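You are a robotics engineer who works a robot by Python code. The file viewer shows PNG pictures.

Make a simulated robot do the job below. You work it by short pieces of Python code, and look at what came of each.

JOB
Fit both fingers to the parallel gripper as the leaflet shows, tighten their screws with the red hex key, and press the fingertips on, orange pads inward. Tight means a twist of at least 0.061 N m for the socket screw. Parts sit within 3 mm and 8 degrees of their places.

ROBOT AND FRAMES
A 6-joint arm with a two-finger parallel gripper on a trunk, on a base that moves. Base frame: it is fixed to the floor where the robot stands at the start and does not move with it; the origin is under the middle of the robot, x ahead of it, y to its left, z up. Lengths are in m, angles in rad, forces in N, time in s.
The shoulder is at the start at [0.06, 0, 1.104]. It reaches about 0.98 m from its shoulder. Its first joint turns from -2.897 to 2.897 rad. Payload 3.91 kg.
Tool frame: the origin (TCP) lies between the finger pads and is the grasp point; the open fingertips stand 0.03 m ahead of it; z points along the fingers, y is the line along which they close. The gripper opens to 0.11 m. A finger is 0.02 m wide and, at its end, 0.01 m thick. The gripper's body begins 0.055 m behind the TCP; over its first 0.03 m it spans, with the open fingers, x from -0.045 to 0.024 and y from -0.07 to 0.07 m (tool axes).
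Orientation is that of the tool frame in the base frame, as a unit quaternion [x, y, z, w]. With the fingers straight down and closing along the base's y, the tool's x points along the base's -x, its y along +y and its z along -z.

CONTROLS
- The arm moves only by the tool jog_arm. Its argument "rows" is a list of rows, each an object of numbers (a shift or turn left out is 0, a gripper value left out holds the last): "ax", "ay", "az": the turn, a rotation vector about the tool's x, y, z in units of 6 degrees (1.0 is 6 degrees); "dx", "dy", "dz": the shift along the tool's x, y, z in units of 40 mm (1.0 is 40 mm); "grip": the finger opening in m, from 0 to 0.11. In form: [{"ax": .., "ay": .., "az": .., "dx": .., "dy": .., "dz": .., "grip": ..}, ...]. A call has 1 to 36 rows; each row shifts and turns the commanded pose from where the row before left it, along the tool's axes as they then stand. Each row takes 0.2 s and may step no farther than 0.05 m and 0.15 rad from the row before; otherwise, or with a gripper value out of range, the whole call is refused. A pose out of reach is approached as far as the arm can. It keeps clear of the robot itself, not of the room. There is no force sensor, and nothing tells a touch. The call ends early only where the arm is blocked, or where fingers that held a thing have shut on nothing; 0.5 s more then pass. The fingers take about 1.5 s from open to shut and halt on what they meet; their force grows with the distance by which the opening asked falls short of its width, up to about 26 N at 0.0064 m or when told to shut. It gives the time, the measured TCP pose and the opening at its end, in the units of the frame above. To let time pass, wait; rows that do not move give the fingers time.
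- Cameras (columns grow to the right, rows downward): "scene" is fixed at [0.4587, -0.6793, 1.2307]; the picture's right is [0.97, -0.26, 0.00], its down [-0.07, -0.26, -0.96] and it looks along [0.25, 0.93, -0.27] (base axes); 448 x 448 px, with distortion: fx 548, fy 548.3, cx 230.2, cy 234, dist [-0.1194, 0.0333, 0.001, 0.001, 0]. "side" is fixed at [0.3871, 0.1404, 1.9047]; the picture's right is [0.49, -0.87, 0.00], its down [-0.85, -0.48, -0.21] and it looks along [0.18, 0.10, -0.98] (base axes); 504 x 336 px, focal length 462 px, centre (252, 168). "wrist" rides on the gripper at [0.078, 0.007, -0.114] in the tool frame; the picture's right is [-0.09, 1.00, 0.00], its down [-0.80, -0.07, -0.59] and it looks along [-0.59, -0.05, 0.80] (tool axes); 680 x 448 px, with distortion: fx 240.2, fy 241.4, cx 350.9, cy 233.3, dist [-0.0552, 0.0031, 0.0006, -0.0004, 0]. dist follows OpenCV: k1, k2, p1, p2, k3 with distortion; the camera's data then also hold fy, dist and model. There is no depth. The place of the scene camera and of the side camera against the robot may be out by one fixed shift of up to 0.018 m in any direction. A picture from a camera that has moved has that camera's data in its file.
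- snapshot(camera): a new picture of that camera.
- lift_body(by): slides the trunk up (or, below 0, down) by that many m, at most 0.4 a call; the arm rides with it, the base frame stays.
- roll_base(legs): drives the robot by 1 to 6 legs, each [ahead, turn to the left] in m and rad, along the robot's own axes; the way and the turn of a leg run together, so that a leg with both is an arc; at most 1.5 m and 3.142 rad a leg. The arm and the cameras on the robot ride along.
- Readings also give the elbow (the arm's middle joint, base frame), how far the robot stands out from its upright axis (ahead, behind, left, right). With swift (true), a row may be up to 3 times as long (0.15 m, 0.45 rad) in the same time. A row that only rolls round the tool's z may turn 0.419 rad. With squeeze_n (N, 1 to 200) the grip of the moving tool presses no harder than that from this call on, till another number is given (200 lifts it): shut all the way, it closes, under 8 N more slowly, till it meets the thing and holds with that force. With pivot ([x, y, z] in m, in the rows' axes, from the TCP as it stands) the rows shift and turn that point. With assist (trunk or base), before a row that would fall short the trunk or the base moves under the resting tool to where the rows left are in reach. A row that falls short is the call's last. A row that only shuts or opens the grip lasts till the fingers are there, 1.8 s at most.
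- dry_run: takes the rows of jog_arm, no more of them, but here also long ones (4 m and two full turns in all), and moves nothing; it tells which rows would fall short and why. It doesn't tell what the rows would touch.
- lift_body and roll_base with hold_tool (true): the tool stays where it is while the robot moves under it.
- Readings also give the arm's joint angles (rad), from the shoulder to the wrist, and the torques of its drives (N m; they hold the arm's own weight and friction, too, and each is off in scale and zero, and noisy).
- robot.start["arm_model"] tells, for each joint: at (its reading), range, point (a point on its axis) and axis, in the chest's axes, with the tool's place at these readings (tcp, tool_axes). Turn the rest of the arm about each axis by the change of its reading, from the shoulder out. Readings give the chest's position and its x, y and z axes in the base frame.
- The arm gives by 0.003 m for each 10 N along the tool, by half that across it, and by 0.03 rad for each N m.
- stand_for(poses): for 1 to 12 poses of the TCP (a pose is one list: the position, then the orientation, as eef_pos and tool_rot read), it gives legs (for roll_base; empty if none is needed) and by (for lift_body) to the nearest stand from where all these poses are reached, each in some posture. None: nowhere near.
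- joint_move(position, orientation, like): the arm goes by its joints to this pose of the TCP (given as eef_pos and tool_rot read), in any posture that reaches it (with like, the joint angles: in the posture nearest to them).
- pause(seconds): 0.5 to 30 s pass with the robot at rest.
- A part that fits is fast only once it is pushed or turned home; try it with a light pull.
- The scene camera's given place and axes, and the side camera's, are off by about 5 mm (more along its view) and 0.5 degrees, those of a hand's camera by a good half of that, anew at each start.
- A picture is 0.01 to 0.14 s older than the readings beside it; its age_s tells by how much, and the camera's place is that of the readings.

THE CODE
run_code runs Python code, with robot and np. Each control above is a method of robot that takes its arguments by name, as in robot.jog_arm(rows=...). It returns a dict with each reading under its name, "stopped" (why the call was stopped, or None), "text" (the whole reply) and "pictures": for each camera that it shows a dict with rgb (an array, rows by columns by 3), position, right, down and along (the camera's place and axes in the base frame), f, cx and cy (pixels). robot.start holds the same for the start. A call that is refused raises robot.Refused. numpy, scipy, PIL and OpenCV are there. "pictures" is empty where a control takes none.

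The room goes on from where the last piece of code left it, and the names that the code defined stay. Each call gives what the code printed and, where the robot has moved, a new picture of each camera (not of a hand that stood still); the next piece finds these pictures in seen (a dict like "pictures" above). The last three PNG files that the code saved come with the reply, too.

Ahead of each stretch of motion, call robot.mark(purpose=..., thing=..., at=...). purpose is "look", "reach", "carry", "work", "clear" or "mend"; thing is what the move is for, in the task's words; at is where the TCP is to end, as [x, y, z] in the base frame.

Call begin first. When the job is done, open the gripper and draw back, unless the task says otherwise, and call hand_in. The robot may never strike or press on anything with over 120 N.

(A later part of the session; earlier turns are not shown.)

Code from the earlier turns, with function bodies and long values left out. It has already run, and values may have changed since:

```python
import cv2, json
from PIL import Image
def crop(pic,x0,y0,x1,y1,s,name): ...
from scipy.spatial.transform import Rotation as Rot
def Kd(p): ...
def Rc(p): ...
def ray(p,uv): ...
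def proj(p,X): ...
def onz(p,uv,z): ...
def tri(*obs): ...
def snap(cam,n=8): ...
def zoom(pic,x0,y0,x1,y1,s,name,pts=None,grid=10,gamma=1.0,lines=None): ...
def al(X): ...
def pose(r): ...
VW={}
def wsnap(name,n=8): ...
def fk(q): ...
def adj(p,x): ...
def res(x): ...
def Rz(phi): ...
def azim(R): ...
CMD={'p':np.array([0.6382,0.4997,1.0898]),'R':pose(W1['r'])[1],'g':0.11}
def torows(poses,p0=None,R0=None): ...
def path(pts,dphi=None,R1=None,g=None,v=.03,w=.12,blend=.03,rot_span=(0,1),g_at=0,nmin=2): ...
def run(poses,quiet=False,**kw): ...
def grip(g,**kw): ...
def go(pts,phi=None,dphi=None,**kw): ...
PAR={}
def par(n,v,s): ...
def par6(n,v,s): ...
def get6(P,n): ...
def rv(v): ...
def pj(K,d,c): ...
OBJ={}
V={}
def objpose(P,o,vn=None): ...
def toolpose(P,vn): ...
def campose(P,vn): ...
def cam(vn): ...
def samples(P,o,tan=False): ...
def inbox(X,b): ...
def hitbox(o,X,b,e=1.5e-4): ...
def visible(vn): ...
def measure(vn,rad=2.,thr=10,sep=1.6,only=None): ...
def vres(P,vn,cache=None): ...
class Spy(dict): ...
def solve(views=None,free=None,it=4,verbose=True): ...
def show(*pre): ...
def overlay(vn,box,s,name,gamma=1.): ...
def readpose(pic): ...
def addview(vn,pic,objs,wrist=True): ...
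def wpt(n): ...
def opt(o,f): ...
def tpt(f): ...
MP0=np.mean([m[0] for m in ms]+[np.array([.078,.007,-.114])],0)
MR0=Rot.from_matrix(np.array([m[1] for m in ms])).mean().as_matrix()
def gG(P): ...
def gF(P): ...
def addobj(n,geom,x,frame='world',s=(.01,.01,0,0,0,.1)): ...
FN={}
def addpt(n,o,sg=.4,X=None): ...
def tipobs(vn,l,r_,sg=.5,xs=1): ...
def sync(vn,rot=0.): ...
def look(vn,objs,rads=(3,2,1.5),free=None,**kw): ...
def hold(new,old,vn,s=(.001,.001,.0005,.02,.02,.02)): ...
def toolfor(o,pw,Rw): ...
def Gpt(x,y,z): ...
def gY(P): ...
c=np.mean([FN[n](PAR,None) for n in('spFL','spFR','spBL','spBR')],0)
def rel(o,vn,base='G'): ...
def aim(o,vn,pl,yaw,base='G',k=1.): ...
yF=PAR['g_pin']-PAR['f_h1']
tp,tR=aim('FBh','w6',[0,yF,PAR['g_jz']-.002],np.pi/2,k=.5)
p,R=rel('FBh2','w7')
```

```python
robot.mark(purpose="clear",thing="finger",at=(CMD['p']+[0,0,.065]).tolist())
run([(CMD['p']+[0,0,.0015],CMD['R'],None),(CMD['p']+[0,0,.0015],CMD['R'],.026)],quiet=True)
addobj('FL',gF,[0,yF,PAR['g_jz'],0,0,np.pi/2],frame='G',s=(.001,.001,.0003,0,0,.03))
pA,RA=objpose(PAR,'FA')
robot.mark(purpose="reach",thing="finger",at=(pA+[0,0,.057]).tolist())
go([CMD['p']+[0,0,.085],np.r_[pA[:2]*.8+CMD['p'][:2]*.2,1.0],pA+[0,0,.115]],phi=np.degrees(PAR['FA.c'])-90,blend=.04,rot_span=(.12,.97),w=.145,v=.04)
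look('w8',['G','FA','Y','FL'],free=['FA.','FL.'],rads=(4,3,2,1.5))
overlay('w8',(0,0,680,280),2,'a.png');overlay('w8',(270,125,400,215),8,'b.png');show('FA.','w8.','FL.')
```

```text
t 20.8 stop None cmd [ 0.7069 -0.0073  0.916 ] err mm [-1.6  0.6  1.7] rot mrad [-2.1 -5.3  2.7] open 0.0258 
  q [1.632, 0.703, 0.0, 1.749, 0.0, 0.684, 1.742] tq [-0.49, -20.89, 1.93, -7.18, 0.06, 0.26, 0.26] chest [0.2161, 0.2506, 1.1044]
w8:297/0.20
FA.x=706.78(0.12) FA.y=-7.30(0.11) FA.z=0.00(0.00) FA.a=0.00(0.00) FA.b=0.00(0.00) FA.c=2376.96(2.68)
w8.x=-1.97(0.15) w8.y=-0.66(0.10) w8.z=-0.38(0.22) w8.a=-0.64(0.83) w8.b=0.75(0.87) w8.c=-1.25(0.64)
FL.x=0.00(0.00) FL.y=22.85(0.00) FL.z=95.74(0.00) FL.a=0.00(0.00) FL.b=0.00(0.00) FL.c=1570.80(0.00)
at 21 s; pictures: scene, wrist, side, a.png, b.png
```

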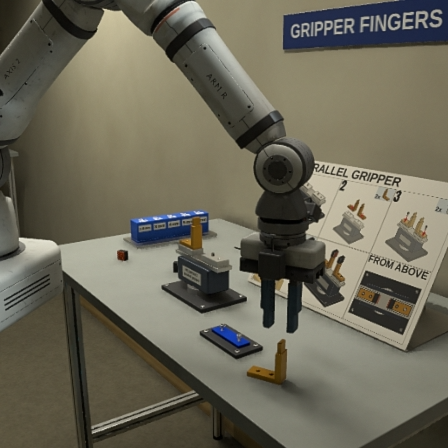

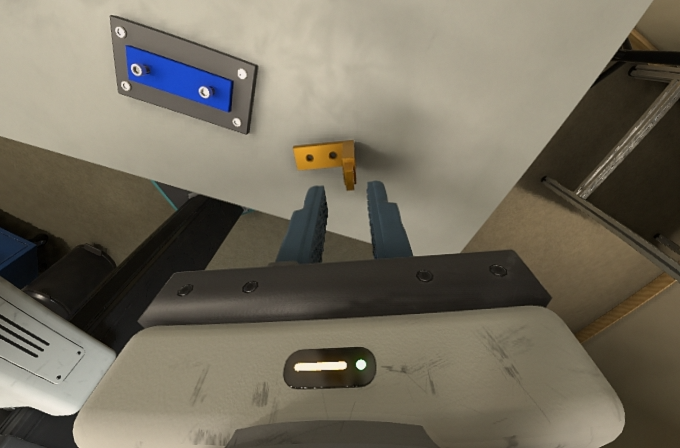

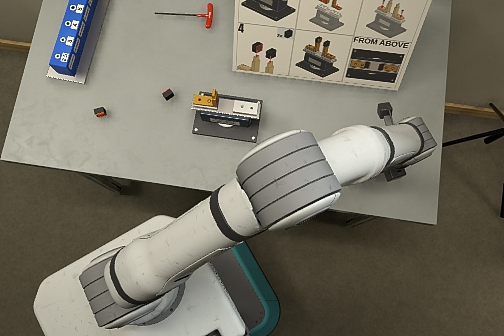

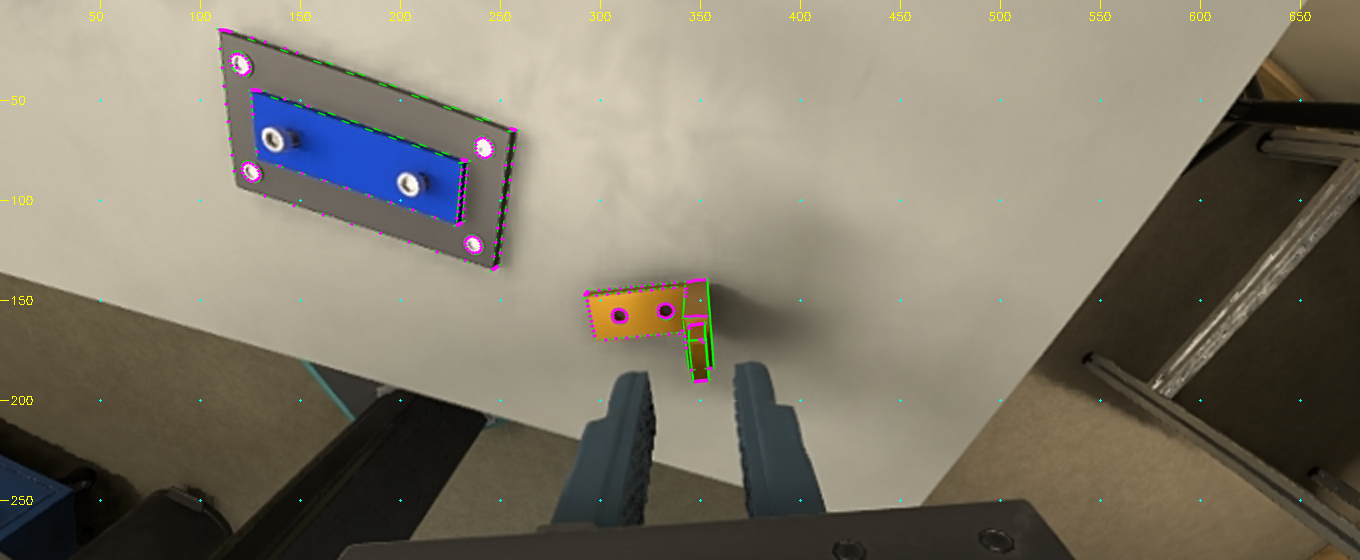

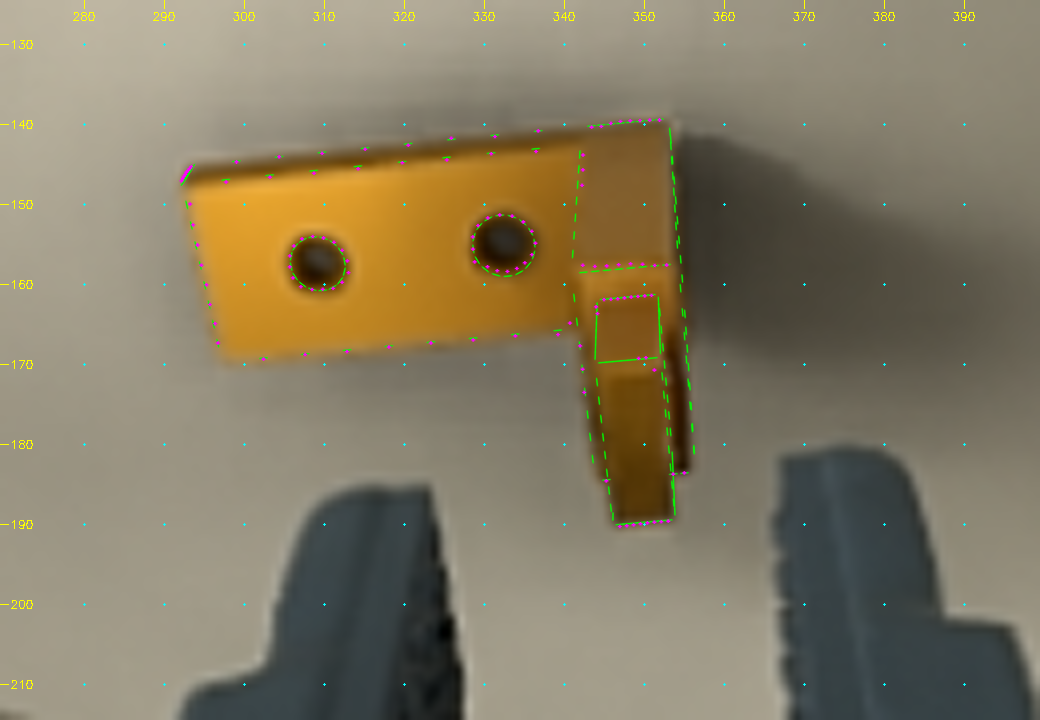

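```python
tipobs('w8',(323.3,185.3),(366.8,181.4))
solve(it=3)
show('m.','zt','G.','Y.','FA.','t_','w8.')
for vn,v in V.items():
    if not v['wrist']: continue
    pic=v['pic'];r=pic['r'];p,R=toolpose(PAR,vn);p1,R1=pose(r)
    R2=Rot.from_matrix(Rc(pic)).as_matrix()@MR0.T;p2=pic['position']-R2@MP0
    p3,R3=fk(r['joint angles']);cp,cR=(np.array(r['chest position']),Rot.from_matrix(np.array(r['chest axes']).T).as_matrix());p3=cR@p3+cp;R3=cR@R3
    e=lambda Q:(Rot.from_matrix(Q@R.T).as_rotvec()*1e3).round(1)
    print(vn,((p1-p)*1e3).round(1),((p2-p)*1e3).round(1),((p3-p)*1e3).round(1),e(R1),e(R2),e(R3),cp,round(np.arctan2(cR[1,0],cR[0,0]),4), ((v['cmd'][0]-p)*1e3).round(1) if 'cmd' in v else '',e(v['cmd'][1]) if 'cmd' in v else '')
zoom(VW['w8'],115,45,235,115,10,'a.png')
```

```text
S:540/0.16 D:302/0.11 W:270/0.21 w1:214/0.12 w2:186/0.13 w3:136/0.19 w4:143/0.18 w5:579/0.17 w6:472/0.16 w7:469/0.15 w8:301/0.17
m.x=-4.61(0.27) m.y=2.40(0.16) m.z=1.67(0.41) m.a=-4.25(0.58) m.b=0.28(0.77) m.c=0.83(0.80)
zt=800.85(0.47)
G.x=667.48(0.24) G.y=359.55(0.21) G.z=0.00(0.00) G.a=0.00(0.00) G.b=0.00(0.00) G.c=365.81(0.83)
Y.x=667.80(0.28) Y.y=135.01(0.28) Y.z=0.00(0.00) Y.a=0.00(0.00) Y.b=0.00(0.00) Y.c=365.67(0.92)
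FA.x=707.85(0.35) FA.y=-6.88(0.39) FA.z=0.00(0.00) FA.a=0.00(0.00) FA.b=0.00(0.00) FA.c=2378.31(2.15)
t_d=1.08(0.15) t_x=9.52(0.23)
w8.x=-0.60(0.42) w8.y=-0.02(0.39) w8.z=-0.40(0.27) w8.a=-0.08(0.85) w8.b=0.46(0.89) w8.c=-0.93(0.63)
W [ 0.5  0.7 -1. ] [-1.1 -0.8  0.1] [-0.3 -0.1  0. ] [-0.5  0.2  0.9] [0.1 1.4 0.6] [-0.8 -0.2  1.1] [-0.0004  0.0004  1.104 ] 0.0  
w1 [-0.  -0.6 -0.2] [ 0.1  0.6 -0.5] [0.6 0.1 0.3] [-0.   0.5 -1.4] [-0.9 -0.9 -2. ] [ 1.1 -1.1 -1.1] [0.2158 0.2503 1.1044] 1.0394  
w2 [ 0.  -0.5 -0.2] [-0.8 -0.4 -1.6] [-0.3 -0.4  0.7] [-0.5  0.5 -1.1] [ 1.   0.2 -0.3] [-0.5 -0.7  2.3] [0.216  0.2508 1.1044] 1.0393  
w3 [ 0.5  0.3 -0.6] [ 0.3  1.6 -0.6] [-0.3  0.2  0.2] [-0.8  1.4  2.8] [-0.4 -0.3 -0.5] [ 0.1 -0.3  0. ] [0.2161 0.2508 1.1044] 1.0393 [-1.4  1.2 -0.7] [-1.4 -3.   0.1]
w4 [ 1.4 -1.4 -0.6] [-0.4  0.4 -0.4] [-0.2 -0.5 -0.2] [-0.6  1.9  2.6] [ 0.1 -1.1 -1.5] [-0.6 -0.4  0.5] [0.2161 0.2508 1.1043] 1.0393 [-0.4  0.6  0.4] [-1.1 -2.6 -0.1]
w5 [-0.8 -0.5  0.3] [ 0.1 -0.7 -0.9] [ 0.1 -0.3  0.4] [ 1.  -0.9 -0.5] [-0.5  0.6 -0.1] [-0.  -0.5 -0.7] [0.2162 0.2508 1.1044] 1.0393 [ 1.6 -1.2  0.2] [ 4.2  3.7 -0.4]
w6 [ 0.4 -0.5 -0.5] [ 0.4  0.7 -0.2] [-0.6  0.4  0.4] [ 0.6 -0.9 -0.9] [-0.4  0.7 -0.9] [ 0.8 -0.3  0.3] [0.2162 0.2508 1.1043] 1.0393 [ 1.5 -1.4 -0. ] [2.8 5.  5.4]
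w7 [-0.1  0.7  1.3] [-0.7  0.4 -0.3] [-0.1  0.5  0.4] [ 0.6 -0.6 -1.4] [ 0.4  0.8 -0.5] [ 1.2 -1.3 -1.4] [0.2157 0.2507 1.1044] 1.0393 [ 1.4 -1.2 -1.9] [ 0.5  3.7 -0. ]
w8 [ 0.6  0.4 -0.1] [ 0.7 -1.2 -0.5] [0.6 0.4 1.1] [ 0.6 -0.3  2.9] [ 0.  -1.4 -0.2] [-0.3  0.4  0.1] [0.2161 0.2506 1.1044] 1.0394 [ 2.1 -0.2 -1.8] [2.7 4.9 0.2]
at 21 s; pictures: a.png
```

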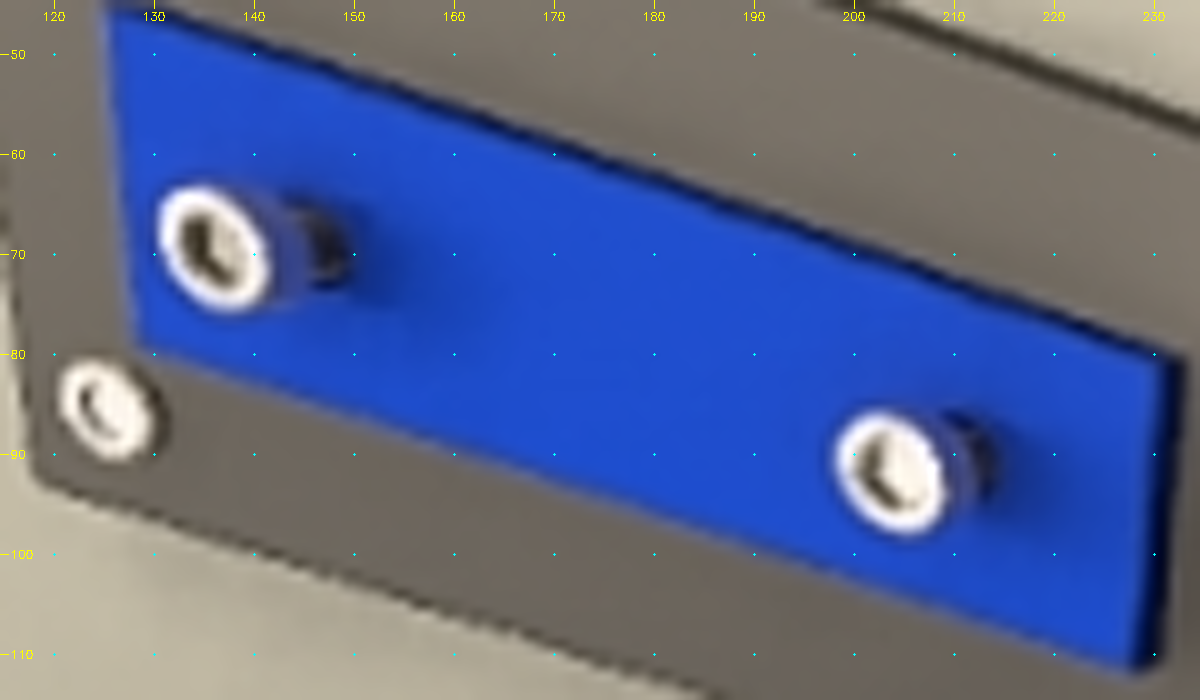

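```python
CMD['R']=rv([-.002,-.004,-.0005])@CMD['R'];sync('w8')
pA,RA=objpose(PAR,'FA')
go([pA+[0,0,.057]],phi=np.degrees(PAR['FA.c'])-90,v=.02)
look('w9',['FA','Y'])
p9,R9=toolpose(PAR,'w9');e=R9.T@(pA-p9);print(e)
if abs(e[1])<.0025 and abs(e[0])<.003:
    q=CMD['p']+CMD['R']@np.array([0,e[1]-.0003,0])
    run(([(q,CMD['R'],None)] if abs(e[1]-.0003)>.0005 else [])+[(q if abs(e[1]-.0003)>.0005 else CMD['p'],CMD['R'],0.)])
    addobj('FA2',gF,get6(PAR,'FA'),s=(.002,.002,.0002,.01,.01,.03))
    look('w10',['FA2','Y'],free=['FA2.']);hold('FAh','FA2','w10');show('FAh.')
    overlay('w10',(260,140,390,250),8,'a.png')
```

```text
sync mm [-2.14  0.17  1.78] mrad [-0.7 -0.9  0.3]
t 22.1 stop None cmd [ 0.7078 -0.0069  0.8579] err mm [ 0.4 -0.6 -2.4] rot mrad [-0.  -0.  -1.9] open 0.0258 
  q [1.628, 0.826, 0.0, 1.73, 0.0, 0.586, 1.745] tq [-0.82, -23.25, 1.77, -6.01, 0.0, 0.06, 0.22] chest [0.2161, 0.2505, 1.1044]
w9:310/0.21
[-0.0002 -0.0011  0.0545]
t 23.0 stop None cmd [ 0.7068 -0.0059  0.8579] err mm [ 1.1 -0.6 -3.5] rot mrad [-0.  -0.  -1.9] open 0.009 
  q [1.628, 0.822, 0.0, 1.737, 0.0, 0.581, 1.745] tq [-0.68, -22.82, 1.83, -6.59, 0.05, 0.24, 0.23] chest [0.216, 0.2505, 1.1043]
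w10:307/0.20
FAh.x=-0.66(0.00) FAh.y=-0.12(0.00) FAh.z=54.48(0.00) FAh.a=-0.41(0.00) FAh.b=-0.97(0.00) FAh.c=-1569.38(0.00)
at 23 s; pictures: scene, wrist, side, a.png
```

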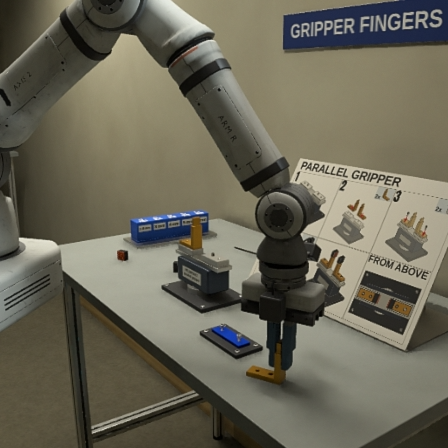

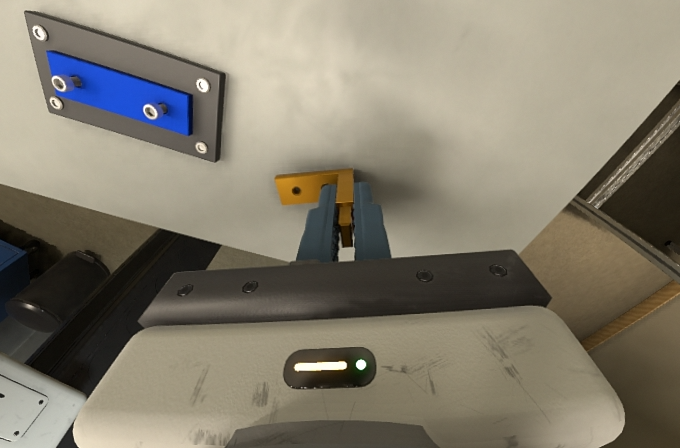

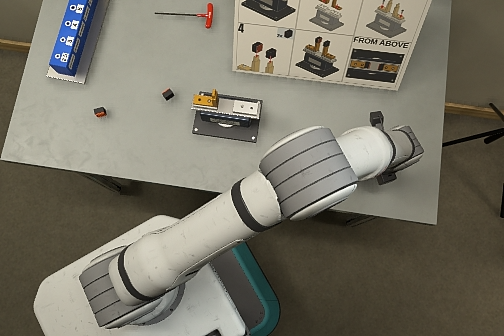

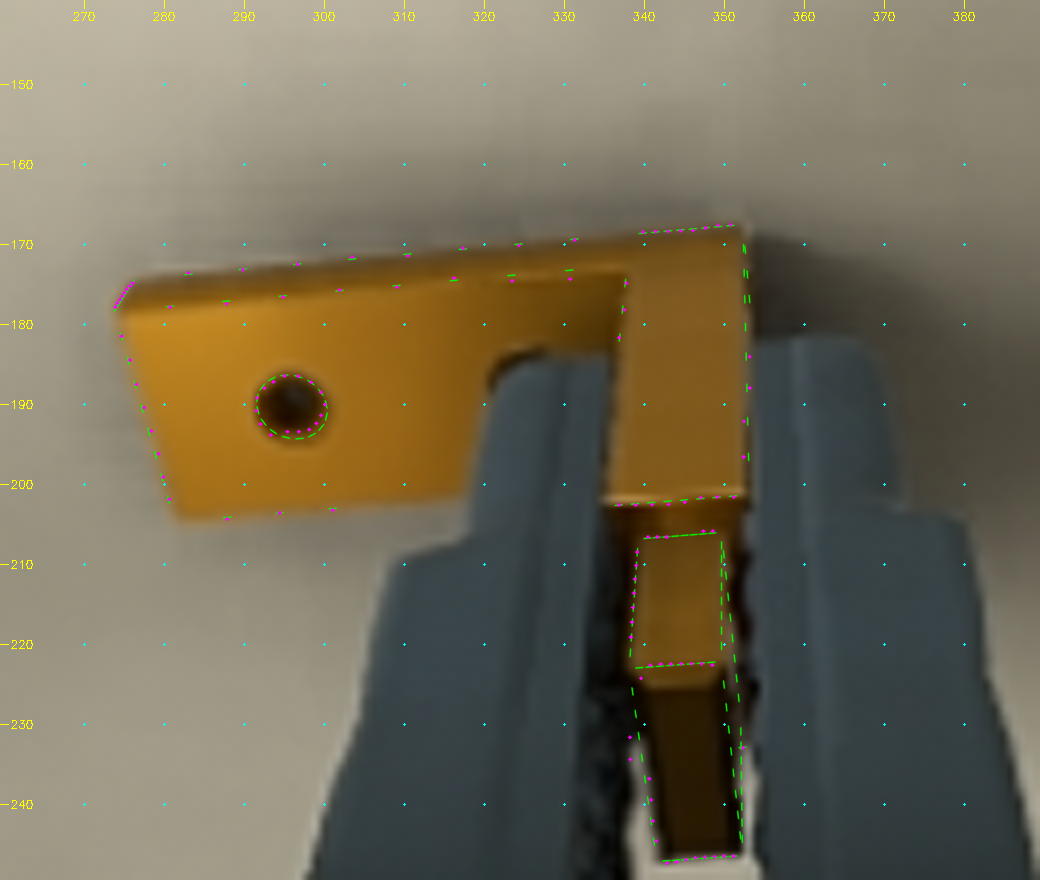

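```python
CMD['p']=CMD['p']+.6*(toolpose(PAR,'w10')[0]-CMD['p'])
yF=PAR['g_pin']-PAR['f_h1']
pw=Gpt(0,-yF,PAR['g_jz']);Rw=rv([0,0,PAR['G.c']-np.pi/2])
tp,tR=toolfor('FAh',pw,Rw);print(tp,azim(tR))
robot.mark(purpose="carry",thing="finger",at=tp.tolist())
go([CMD['p']+[0,0,.125],tp+[0,0,.04],tp+[0,0,.014]],phi=azim(tR),blend=.06,rot_span=(.06,.92),w=.145,v=.035)
look('w11',['G','FAh','Y','FL'],free=['FL.'],rads=(4,3,2,1.5));show('FL.','w11.')
def rep(o,vn):
    p,R=rel(o,vn);print((p+R@[PAR['f_h1'],0,0])*1e3,(p+R@[PAR['f_h1']+PAR['f_hd'],0,0])*1e3,R)
rep('FAh','w11');overlay('w11',(260,130,480,260),5,'a.png')
```

```text
[0.675  0.3381 0.951 ] 201.0403462645686
t 28.3 stop None cmd [0.675  0.3381 0.965 ] err mm [1.7 1.3 0.5] rot mrad [-0.4  2.  -3.4] open 0.0089 
  q [0.951, 0.408, 0.0, 2.14, -0.002, 0.595, -0.274] tq [-0.45, -16.38, 2.05, -6.37, 0.04, 0.29, 0.22] chest [0.2161, 0.2506, 1.1044]
w11:594/0.20
FL.x=0.06(0.12) FL.y=22.93(0.10) FL.z=95.58(0.21) FL.a=0.00(0.00) FL.b=0.00(0.00) FL.c=1580.59(2.15)
w11.x=-0.01(0.08) w11.y=-0.11(0.08) w11.z=-0.50(0.12) w11.a=-0.29(0.46) w11.b=0.34(0.63) w11.c=0.15(0.25)
[  1.6257 -37.0658 109.983 ] [  1.5447 -58.9866 109.9906] [[-0.0037  1.      0.0019]
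 [-1.     -0.0037  0.0003]
 [ 0.0003 -0.0019  1.    ]]
at 28 s; pictures: scene, wrist, side, a.png
```

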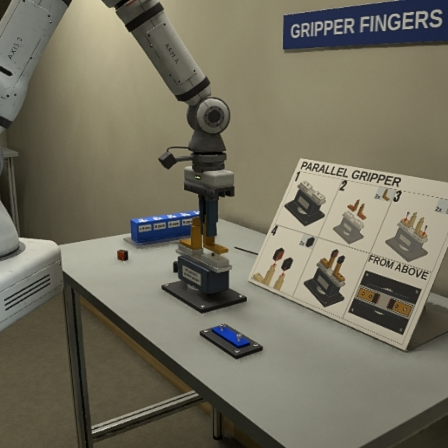

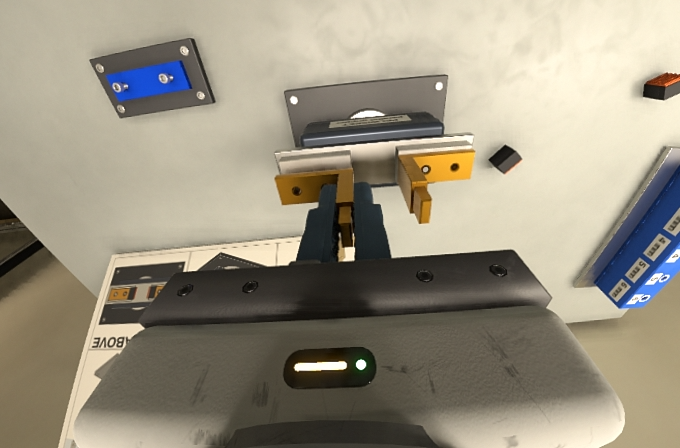

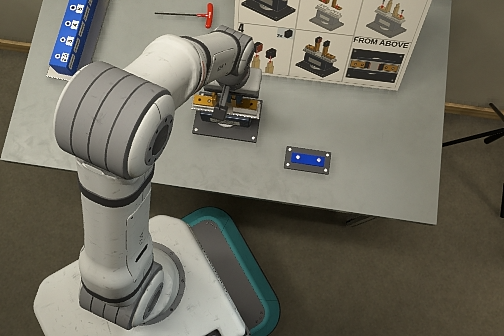

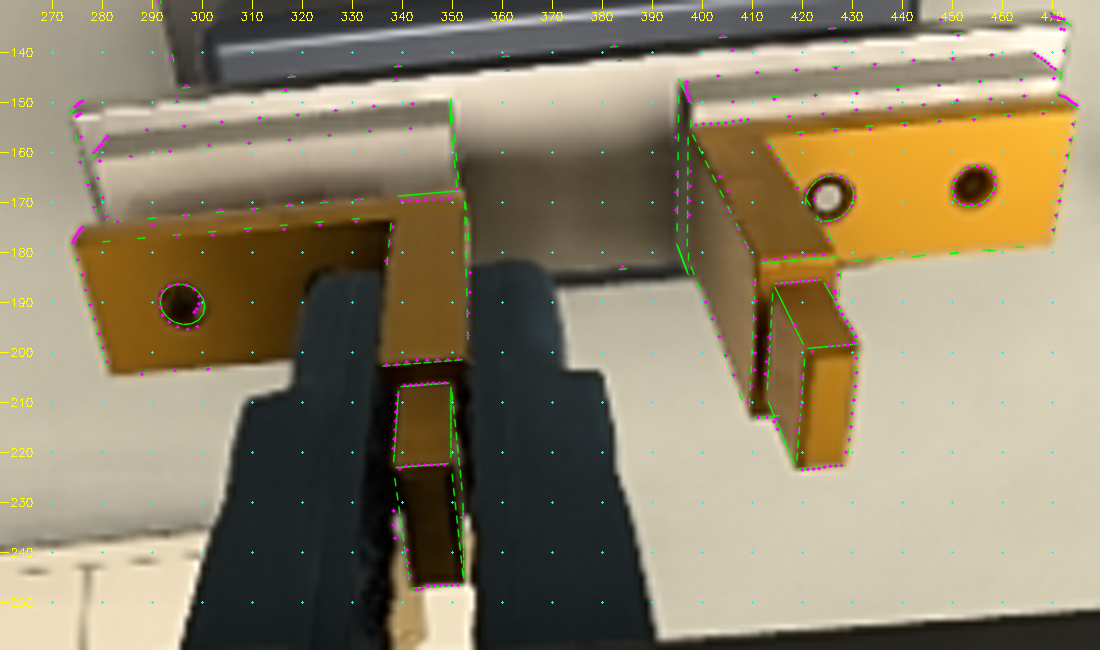

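```python
hold('FAh1','FAh','w11',s=(.001,.001,.0004,.01,.02,.01));V['w11']['objs']=['G','FAh1','Y','FL']
for i in range(2): measure('w11',1.5);solve(['w11'],free=['w11.','FAh1.'])
rep('FAh1','w11')
tp,tR=aim('FAh1','w11',[0,-yF,PAR['g_jz']+.007],-np.pi/2,k=.3)
go([tp],R1=tR)
look('w12',['G','FAh1','Y','FL']);rep('FAh1','w12')
```

```text
w11:596/0.21
w11:595/0.21
[  1.9638 -37.0766 110.0027] [  1.7164 -58.9961 109.9719] [[-0.0113  0.9999 -0.0077]
 [-0.9999 -0.0113 -0.0013]
 [-0.0014  0.0076  1.    ]]
t 28.9 stop None cmd [0.6738 0.3366 0.9576] err mm [1.7 0.1 0.6] rot mrad [ 2.8  0.3 -0.5] open 0.0089 
  q [0.956, 0.419, 0.0, 2.15, -0.002, 0.574, -0.288] tq [-1.07, -16.84, 2.06, -6.06, -0.09, 0.16, 0.3] chest [0.2162, 0.2507, 1.1043]
w12:601/0.21
[ -0.4462 -38.2742 103.2479] [ -0.4991 -60.1951 103.2026] [[-0.0024  1.     -0.0078]
 [-1.     -0.0024 -0.0021]
 [-0.0021  0.0078  1.    ]]
at 29 s; pictures: scene, wrist, side
```

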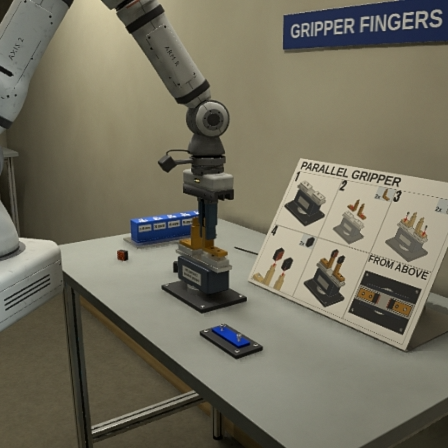

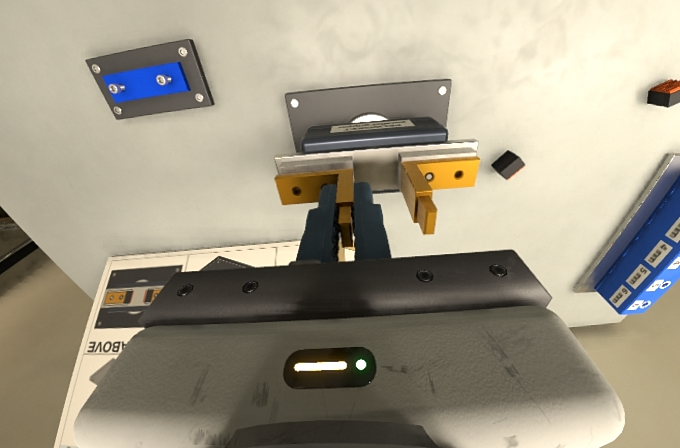

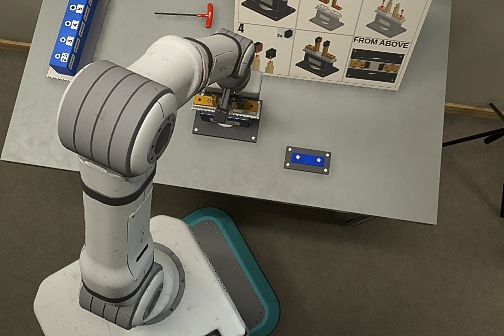

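```python
tp,tR=aim('FAh1','w12',[0,-yF,PAR['g_jz']-.002],-np.pi/2,k=0)
p,R=rel('FAh1','w12');gR=objpose(PAR,'G')[1]
tp=CMD['p']+gR@(np.array([0,-yF,PAR['g_jz']-.002])-p)
robot.mark(purpose="work",thing="finger",at=tp.tolist())
go([tp],v=.004)
hold('FAh2','FAh1','w12',s=(.001,.001,.001,.02,.02,.02))
look('w13',['G','FAh2','Y','FL'],free=['FAh2.']);show('FAh1.','FAh2.');rep('FAh2','w13')
overlay('w13',(260,130,400,250),8,'b.png');zoom(snap('scene'),165,205,245,280,12,'a.png')
zoom(VW['w10'],40,60,180,130,8,'c.png')
```

```text
t 29.9 stop None cmd [0.6741 0.3369 0.9479] err mm [2.4 0.6 2.7] rot mrad [ 1.2 -2.  -0.5] open 0.0089 
  q [0.956, 0.436, 0.0, 2.15, -0.002, 0.555, -0.286] tq [-0.7, -14.36, 1.76, -5.6, 0.15, 0.11, 0.17] chest [0.2159, 0.2506, 1.1045]
w13:602/0.22
FAh1.x=-1.11(0.16) FAh1.y=-0.13(0.11) FAh1.z=54.42(0.28) FAh1.a=-2.15(1.76) FAh1.b=-10.49(2.42) FAh1.c=-1561.83(3.25)
FAh2.x=-0.86(0.17) FAh2.y=-0.08(0.12) FAh2.z=54.25(0.36) FAh2.a=-1.01(1.90) FAh2.b=-8.15(2.35) FAh2.c=-1570.40(2.92)
[  0.2301 -38.5104  95.9374] [  0.3438 -60.4311  95.9507] [[ 0.0052  1.     -0.0078]
 [-1.      0.0052  0.0006]
 [ 0.0006  0.0078  1.    ]]
at 30 s; pictures: scene, wrist, side, b.png, a.png, c.png
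```

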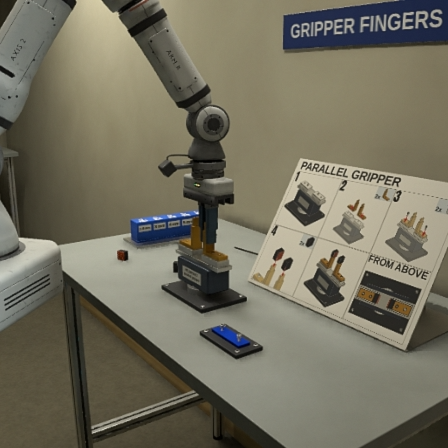

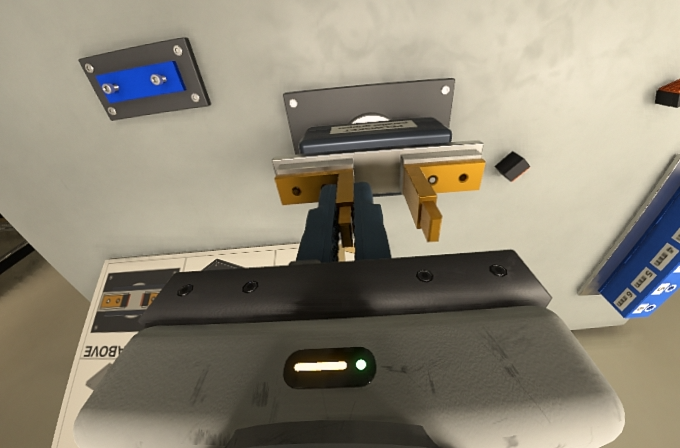

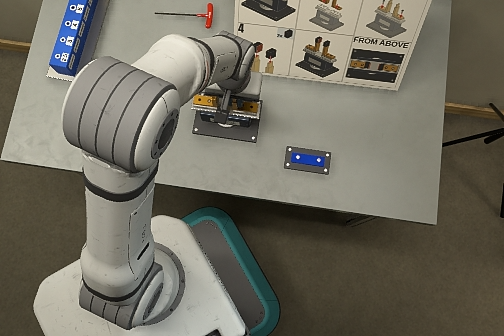

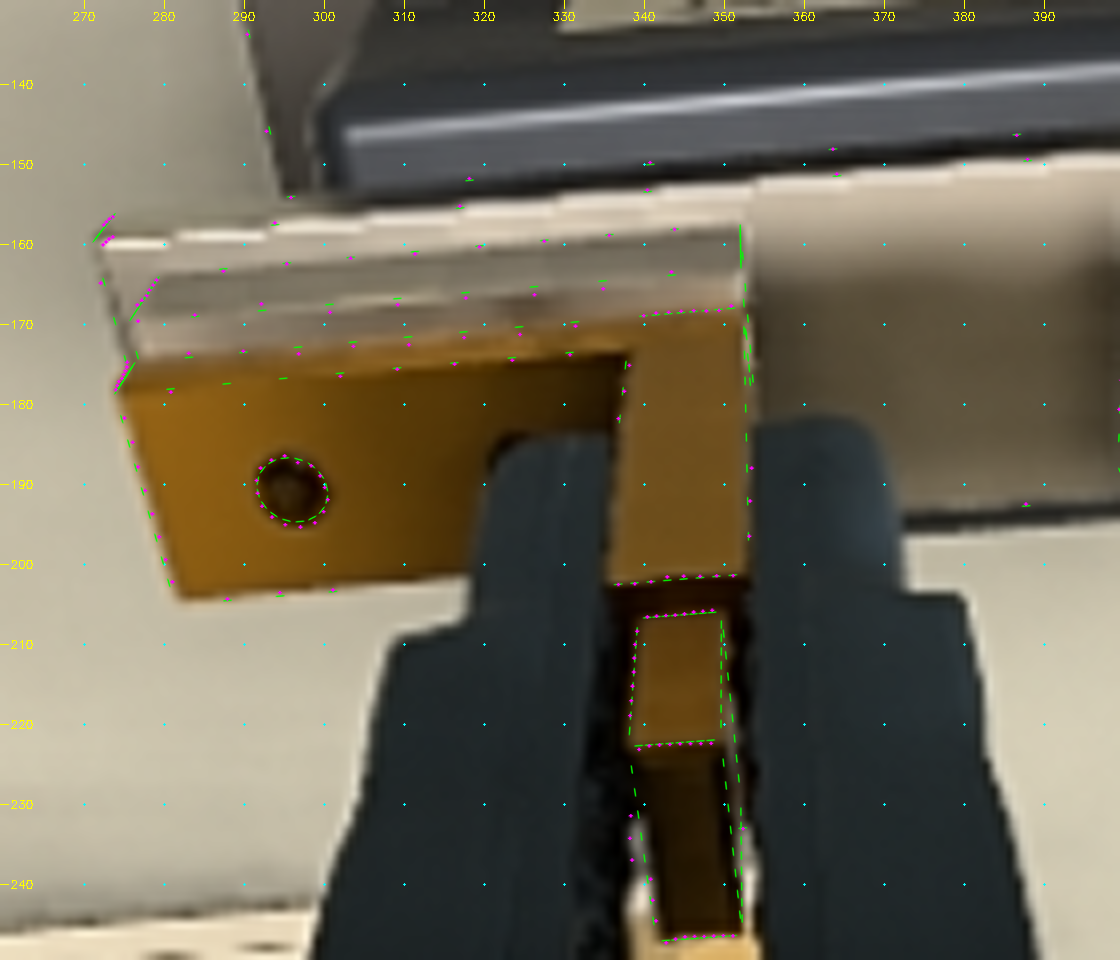

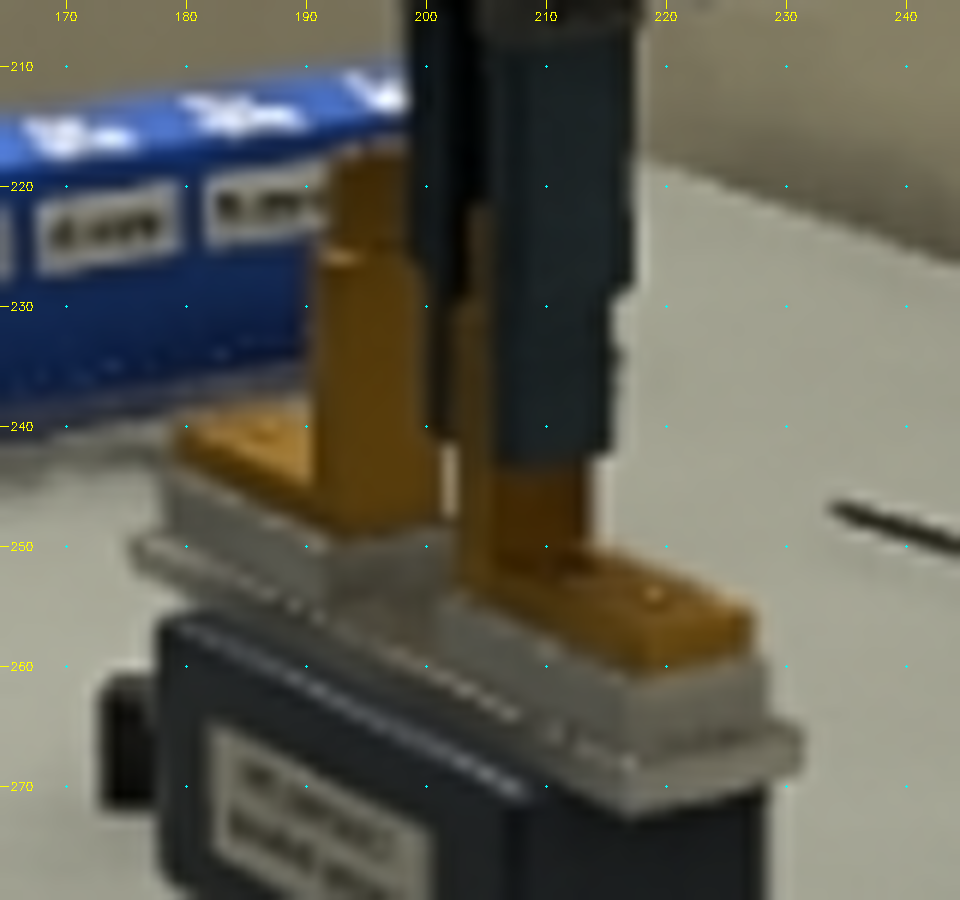

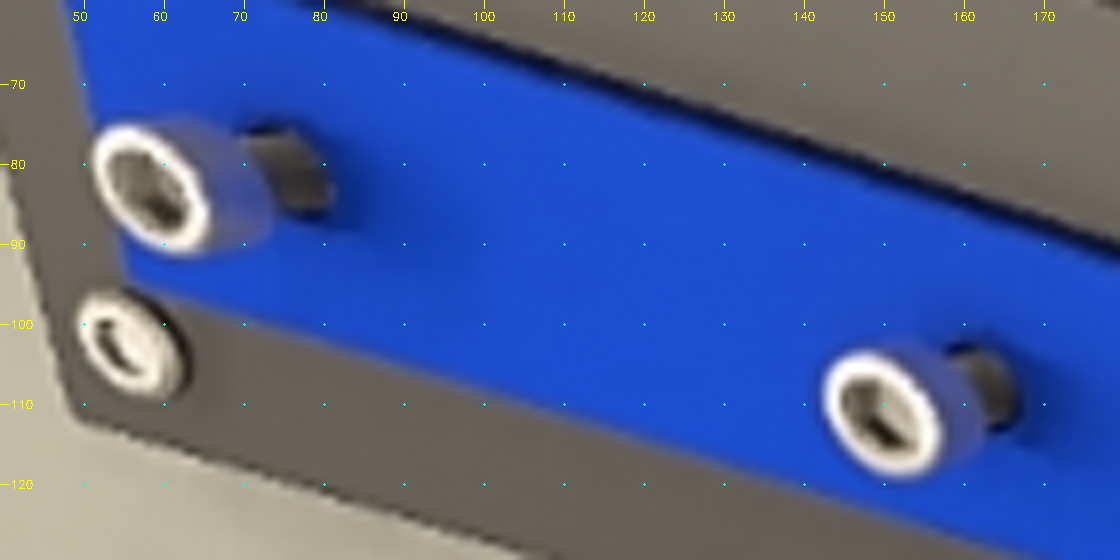

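```python
par('s_r',.0042,.001)
def gS(P): return [],[[0,0,0,P['s_r']]]
def gY(P):
    g=lambda k:P['y_'+k]
    return [[-g('px'),g('px'),-g('py'),g('py'),0,g('pz')],[-g('ux'),g('ux'),-g('uy'),g('uy'),g('pz'),g('uz')]],[[i*g('bx'),j*g('by'),g('bz'),P['g_br']] for i in(1,-1) for j in(1,-1)],[[-.005,.005,j*.025-.005,j*.025+.005,.012,.023] for j in(1,-1)]
OBJ['Y']['geom']=gY
addpt('scr1',dict(w8=(136.1,69.4),w10=(58.5,83.2)));addpt('scr2',dict(w8=(203.8,91.8),w10=(149.9,111.3)))
solve(free=['scr'],it=3,verbose=False)
for n in '12':
    X=FN['scr'+n](PAR,None);addobj('S'+n,gS,[X[0],X[1],X[2]-PAR['zt'],0,0,0],s=(.003,.003,.003,0,0,0))
vs=['w5','w6','w7','w8','w9','w10','w11','w12','w13']
for vn in vs: V[vn]['objs']+=['S1','S2']
for i in range(2):
    for vn in vs: measure(vn,1.2,only=['S1','S2'])
    solve(it=2,verbose=i==1)
show('m.','zt','G.','Y.','S1.','S2.','s_','y_','g_','f_');print(rel('S1',None,'Y')[0],rel('S2',None,'Y')[0])
def rect(vn,c,R=np.eye(3),h=.006,n=240):
    g=np.linspace(-h,h,n);xx,yy=np.meshgrid(g,-g);X=c+np.c_[xx.ravel(),yy.ravel(),0*xx.ravel()]@R.T
    cp,cR=campose(PAR,vn);uv=pj(*V[vn]['Kd'],(X-cp)@cR).reshape(n,n,2).astype(np.float32)
    return np.clip(cv2.remap(V[vn]['pic']['rgbf'],uv[...,0],uv[...,1],cv2.INTER_CUBIC),0,255)
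rows=[]
for o in('S1','S2'):
    ims=[rect(vn,objpose(PAR,o)[0]) for vn in['w8','w9','w10','w11','w13']];ims.append(np.mean([rect(vn,objpose(PAR,o)[0]) for vn in vs],0));rows.append(np.hstack(ims))
Image.fromarray(np.vstack(rows).astype(np.uint8)).save('a.png')
```

```text
S:540/0.17 D:302/0.11 W:270/0.22 w1:214/0.12 w2:186/0.13 w3:136/0.19 w4:143/0.20 w5:610/0.17 w6:503/0.16 w7:501/0.14 w8:337/0.15 w9:341/0.18 w10:343/0.19 w11:623/0.19 w12:629/0.18 w13:630/0.19
m.x=-4.43(0.21) m.y=2.48(0.14) m.z=1.63(0.32) m.a=-3.98(0.42) m.b=-0.25(0.60) m.c=0.77(0.72)
zt=800.91(0.34)
G.x=667.48(0.18) G.y=359.58(0.16) G.z=0.00(0.00) G.a=0.00(0.00) G.b=0.00(0.00) G.c=365.64(0.74)
Y.x=667.80(0.18) Y.y=135.07(0.18) Y.z=0.00(0.00) Y.a=0.00(0.00) Y.b=0.00(0.00) Y.c=365.87(0.77)
S1.x=658.83(0.18) S1.y=158.46(0.18) S1.z=24.30(0.08) S1.a=0.00(0.00) S1.b=0.00(0.00) S1.c=0.00(0.00)
S2.x=676.69(0.19) S2.y=111.82(0.19) S2.z=24.20(0.09) S2.a=0.00(0.00) S2.b=0.00(0.00) S2.c=0.00(0.00)
s_r=3.94(0.02)
y_px=27.77(0.03) y_py=54.53(0.05) y_pz=7.38(0.08) y_bx=18.99(0.02) y_by=45.92(0.04) y_bz=9.02(0.07) y_ux=12.00(0.02) y_uy=39.78(0.04) y_uz=13.11(0.08)
g_px=54.75(0.07) g_py=79.75(0.09) g_pz=9.25(0.17) g_bx=46.07(0.06) g_by=71.13(0.06) g_bz=10.81(0.14) g_br=3.65(0.01) g_jx=13.93(0.04) g_ji=18.17(0.04) g_jo=74.04(0.08) g_jz=95.70(0.16) g_rz=83.50(0.17) g_rx=17.75(0.05) g_ry=79.52(0.09) g_r0=75.46(0.21) g_hx=26.00(0.00) g_hy=56.00(0.00) g_h0=32.00(0.00) g_pin=38.11(0.21) g_pinz=101.00(0.00) g_pinr=2.50(0.00)
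f_t=5.00(0.02) f_w=10.70(0.02) f_L=50.94(0.07) f_ft=7.13(0.07) f_uh=49.49(0.09) f_tt=3.01(0.02) f_tw=7.91(0.02) f_th=65.68(0.10) f_h1=15.32(0.06) f_hd=21.95(0.06) f_r1=3.62(0.03) f_r2=3.18(0.02)
[-0.      0.0251  0.0243] [-0.     -0.0249  0.0242]
at 30 s; pictures: a.png
```

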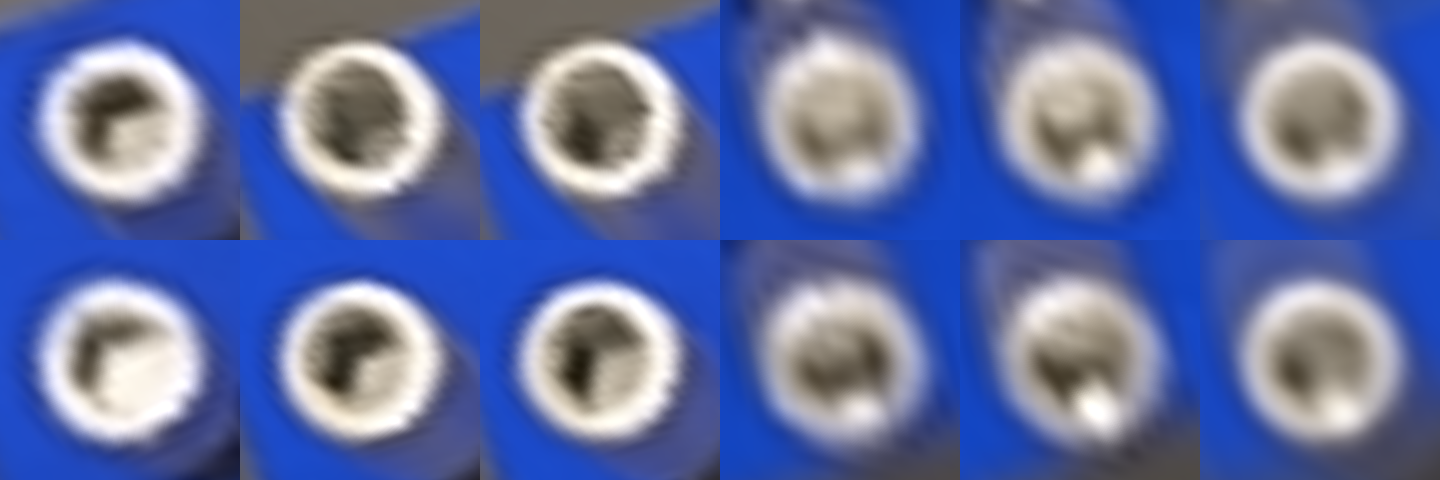

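```python
robot.mark(purpose="clear",thing="finger",at=(CMD['p']+[0,0,.065]).tolist())
run([(CMD['p']+[0,0,.0015],CMD['R'],None),(CMD['p']+[0,0,.0015],CMD['R'],.02)],quiet=True)
CMD['p']=CMD['p']+(toolpose(PAR,'w12')[0]-V['w12']['cmd'][0])
addobj('FR',gF,[0,-yF,PAR['g_jz'],0,0,-np.pi/2],frame='G',s=(.001,.001,.0003,0,0,.03))
ps=objpose(PAR,'S1')[0]
robot.mark(purpose="reach",thing="screw",at=(ps+[0,0,.0253]).tolist())
go([CMD['p']+[0,0,.085],np.r_[ps[:2],1.0],ps+[0,0,.042]],phi=261,blend=.04,rot_span=(.2,.9),w=.145,v=.035)
look('w14',['G','Y','FL','FR','S1','S2'],free=['FR.'],rads=(4,3,2,1.2));show('FR.','w14.');sync('w14')
overlay('w14',(250,100,680,300),3,'a.png')
```

```text
t 33.7 stop None cmd [0.6588 0.1585 0.8672] err mm [ 0.7 -1.  -1.6] rot mrad [ 4.1 -1.7 -3. ] open 0.02 
  q [1.377, 0.639, 0.0, 2.133, 0.009, 0.37, -1.756] tq [-0.84, -18.78, 1.96, -4.6, -0.08, 0.19, 0.25] chest [0.2159, 0.2506, 1.1044]
w14:141/0.22
FR.x=0.00(0.00) FR.y=-22.85(0.00) FR.z=95.70(0.00) FR.a=0.00(0.00) FR.b=0.00(0.00) FR.c=-1570.80(0.00)
w14.x=0.38(0.07) w14.y=0.23(0.07) w14.z=-0.47(0.13) w14.a=-0.30(0.93) w14.b=-0.23(0.95) w14.c=0.16(0.69)
sync mm [ 0.85 -0.44 -1.46] mrad [ 3.  -1.2 -3.2]
at 34 s; pictures: scene, wrist, side, a.png
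```

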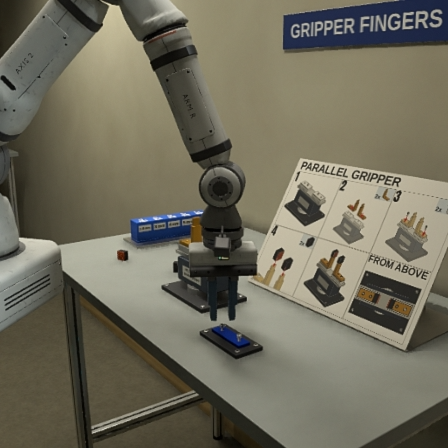

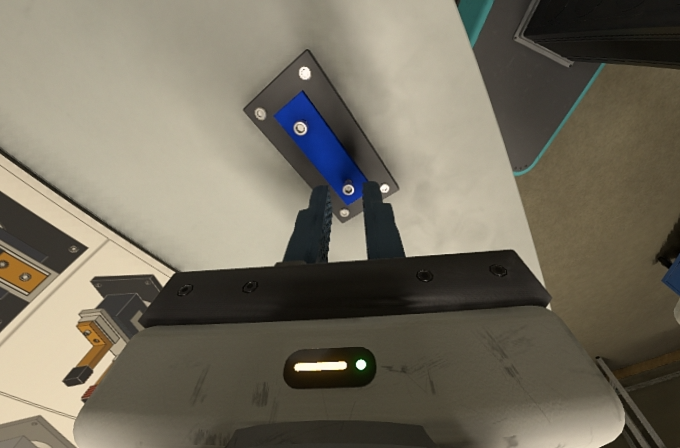

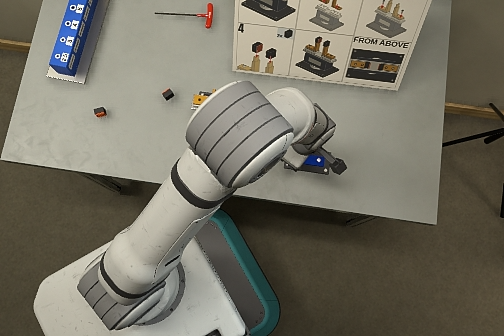

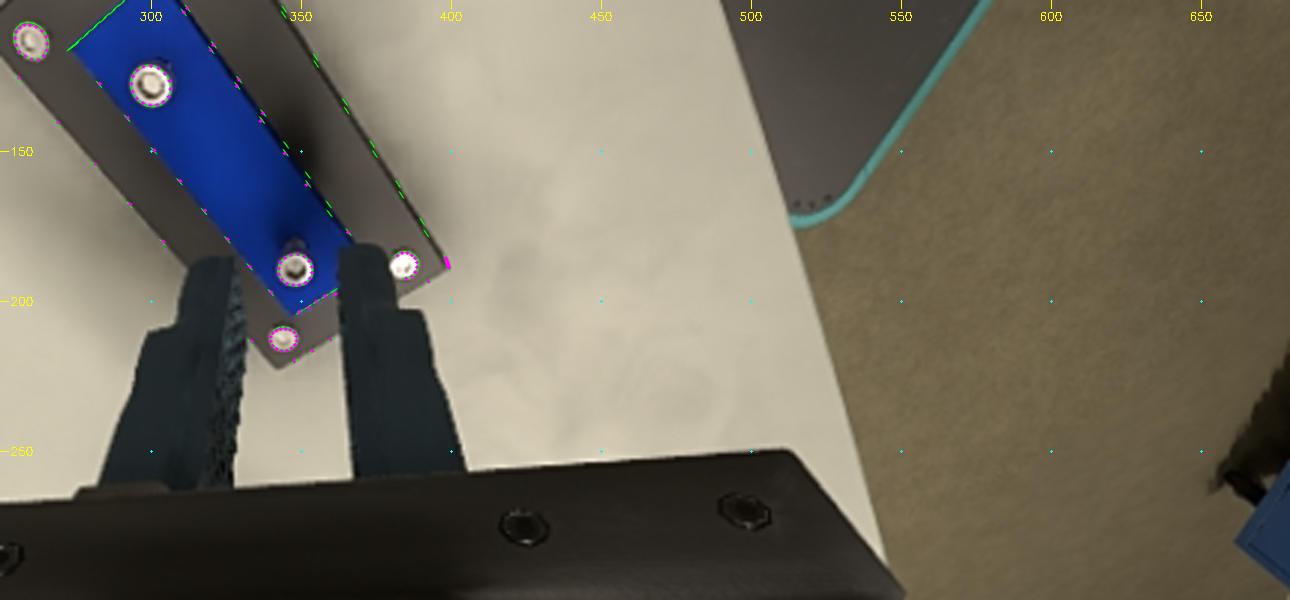

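```python
tipobs('w14',(327.7,185.0),(362.4,181.8),.7)
go([ps+[0,0,.0246]],v=.008)
look('w15',['Y','S1','S2'],rads=(2,1.2,1.2))
def intool(o,vn): p,R=toolpose(PAR,vn);return R.T@(objpose(PAR,o,vn)[0]-p)
print(intool('S1','w15'));overlay('w15',(310,170,390,230),12,'a.png')
```

```text
t 34.5 stop None cmd [0.6588 0.1585 0.8498] err mm [-0.5 -1.6  0.2] rot mrad [ 4.1 -1.7 -3. ] open 0.02 
  q [1.379, 0.675, 0.0, 2.133, 0.009, 0.333, -1.758] tq [-0.78, -19.12, 1.97, -4.17, -0.06, 0.12, 0.23] chest [0.2162, 0.2506, 1.1044]
w15:148/0.23
w15:148/0.24
[-0.0002 -0.0005  0.0248]
at 34 s; pictures: scene, wrist, side, a.png
```

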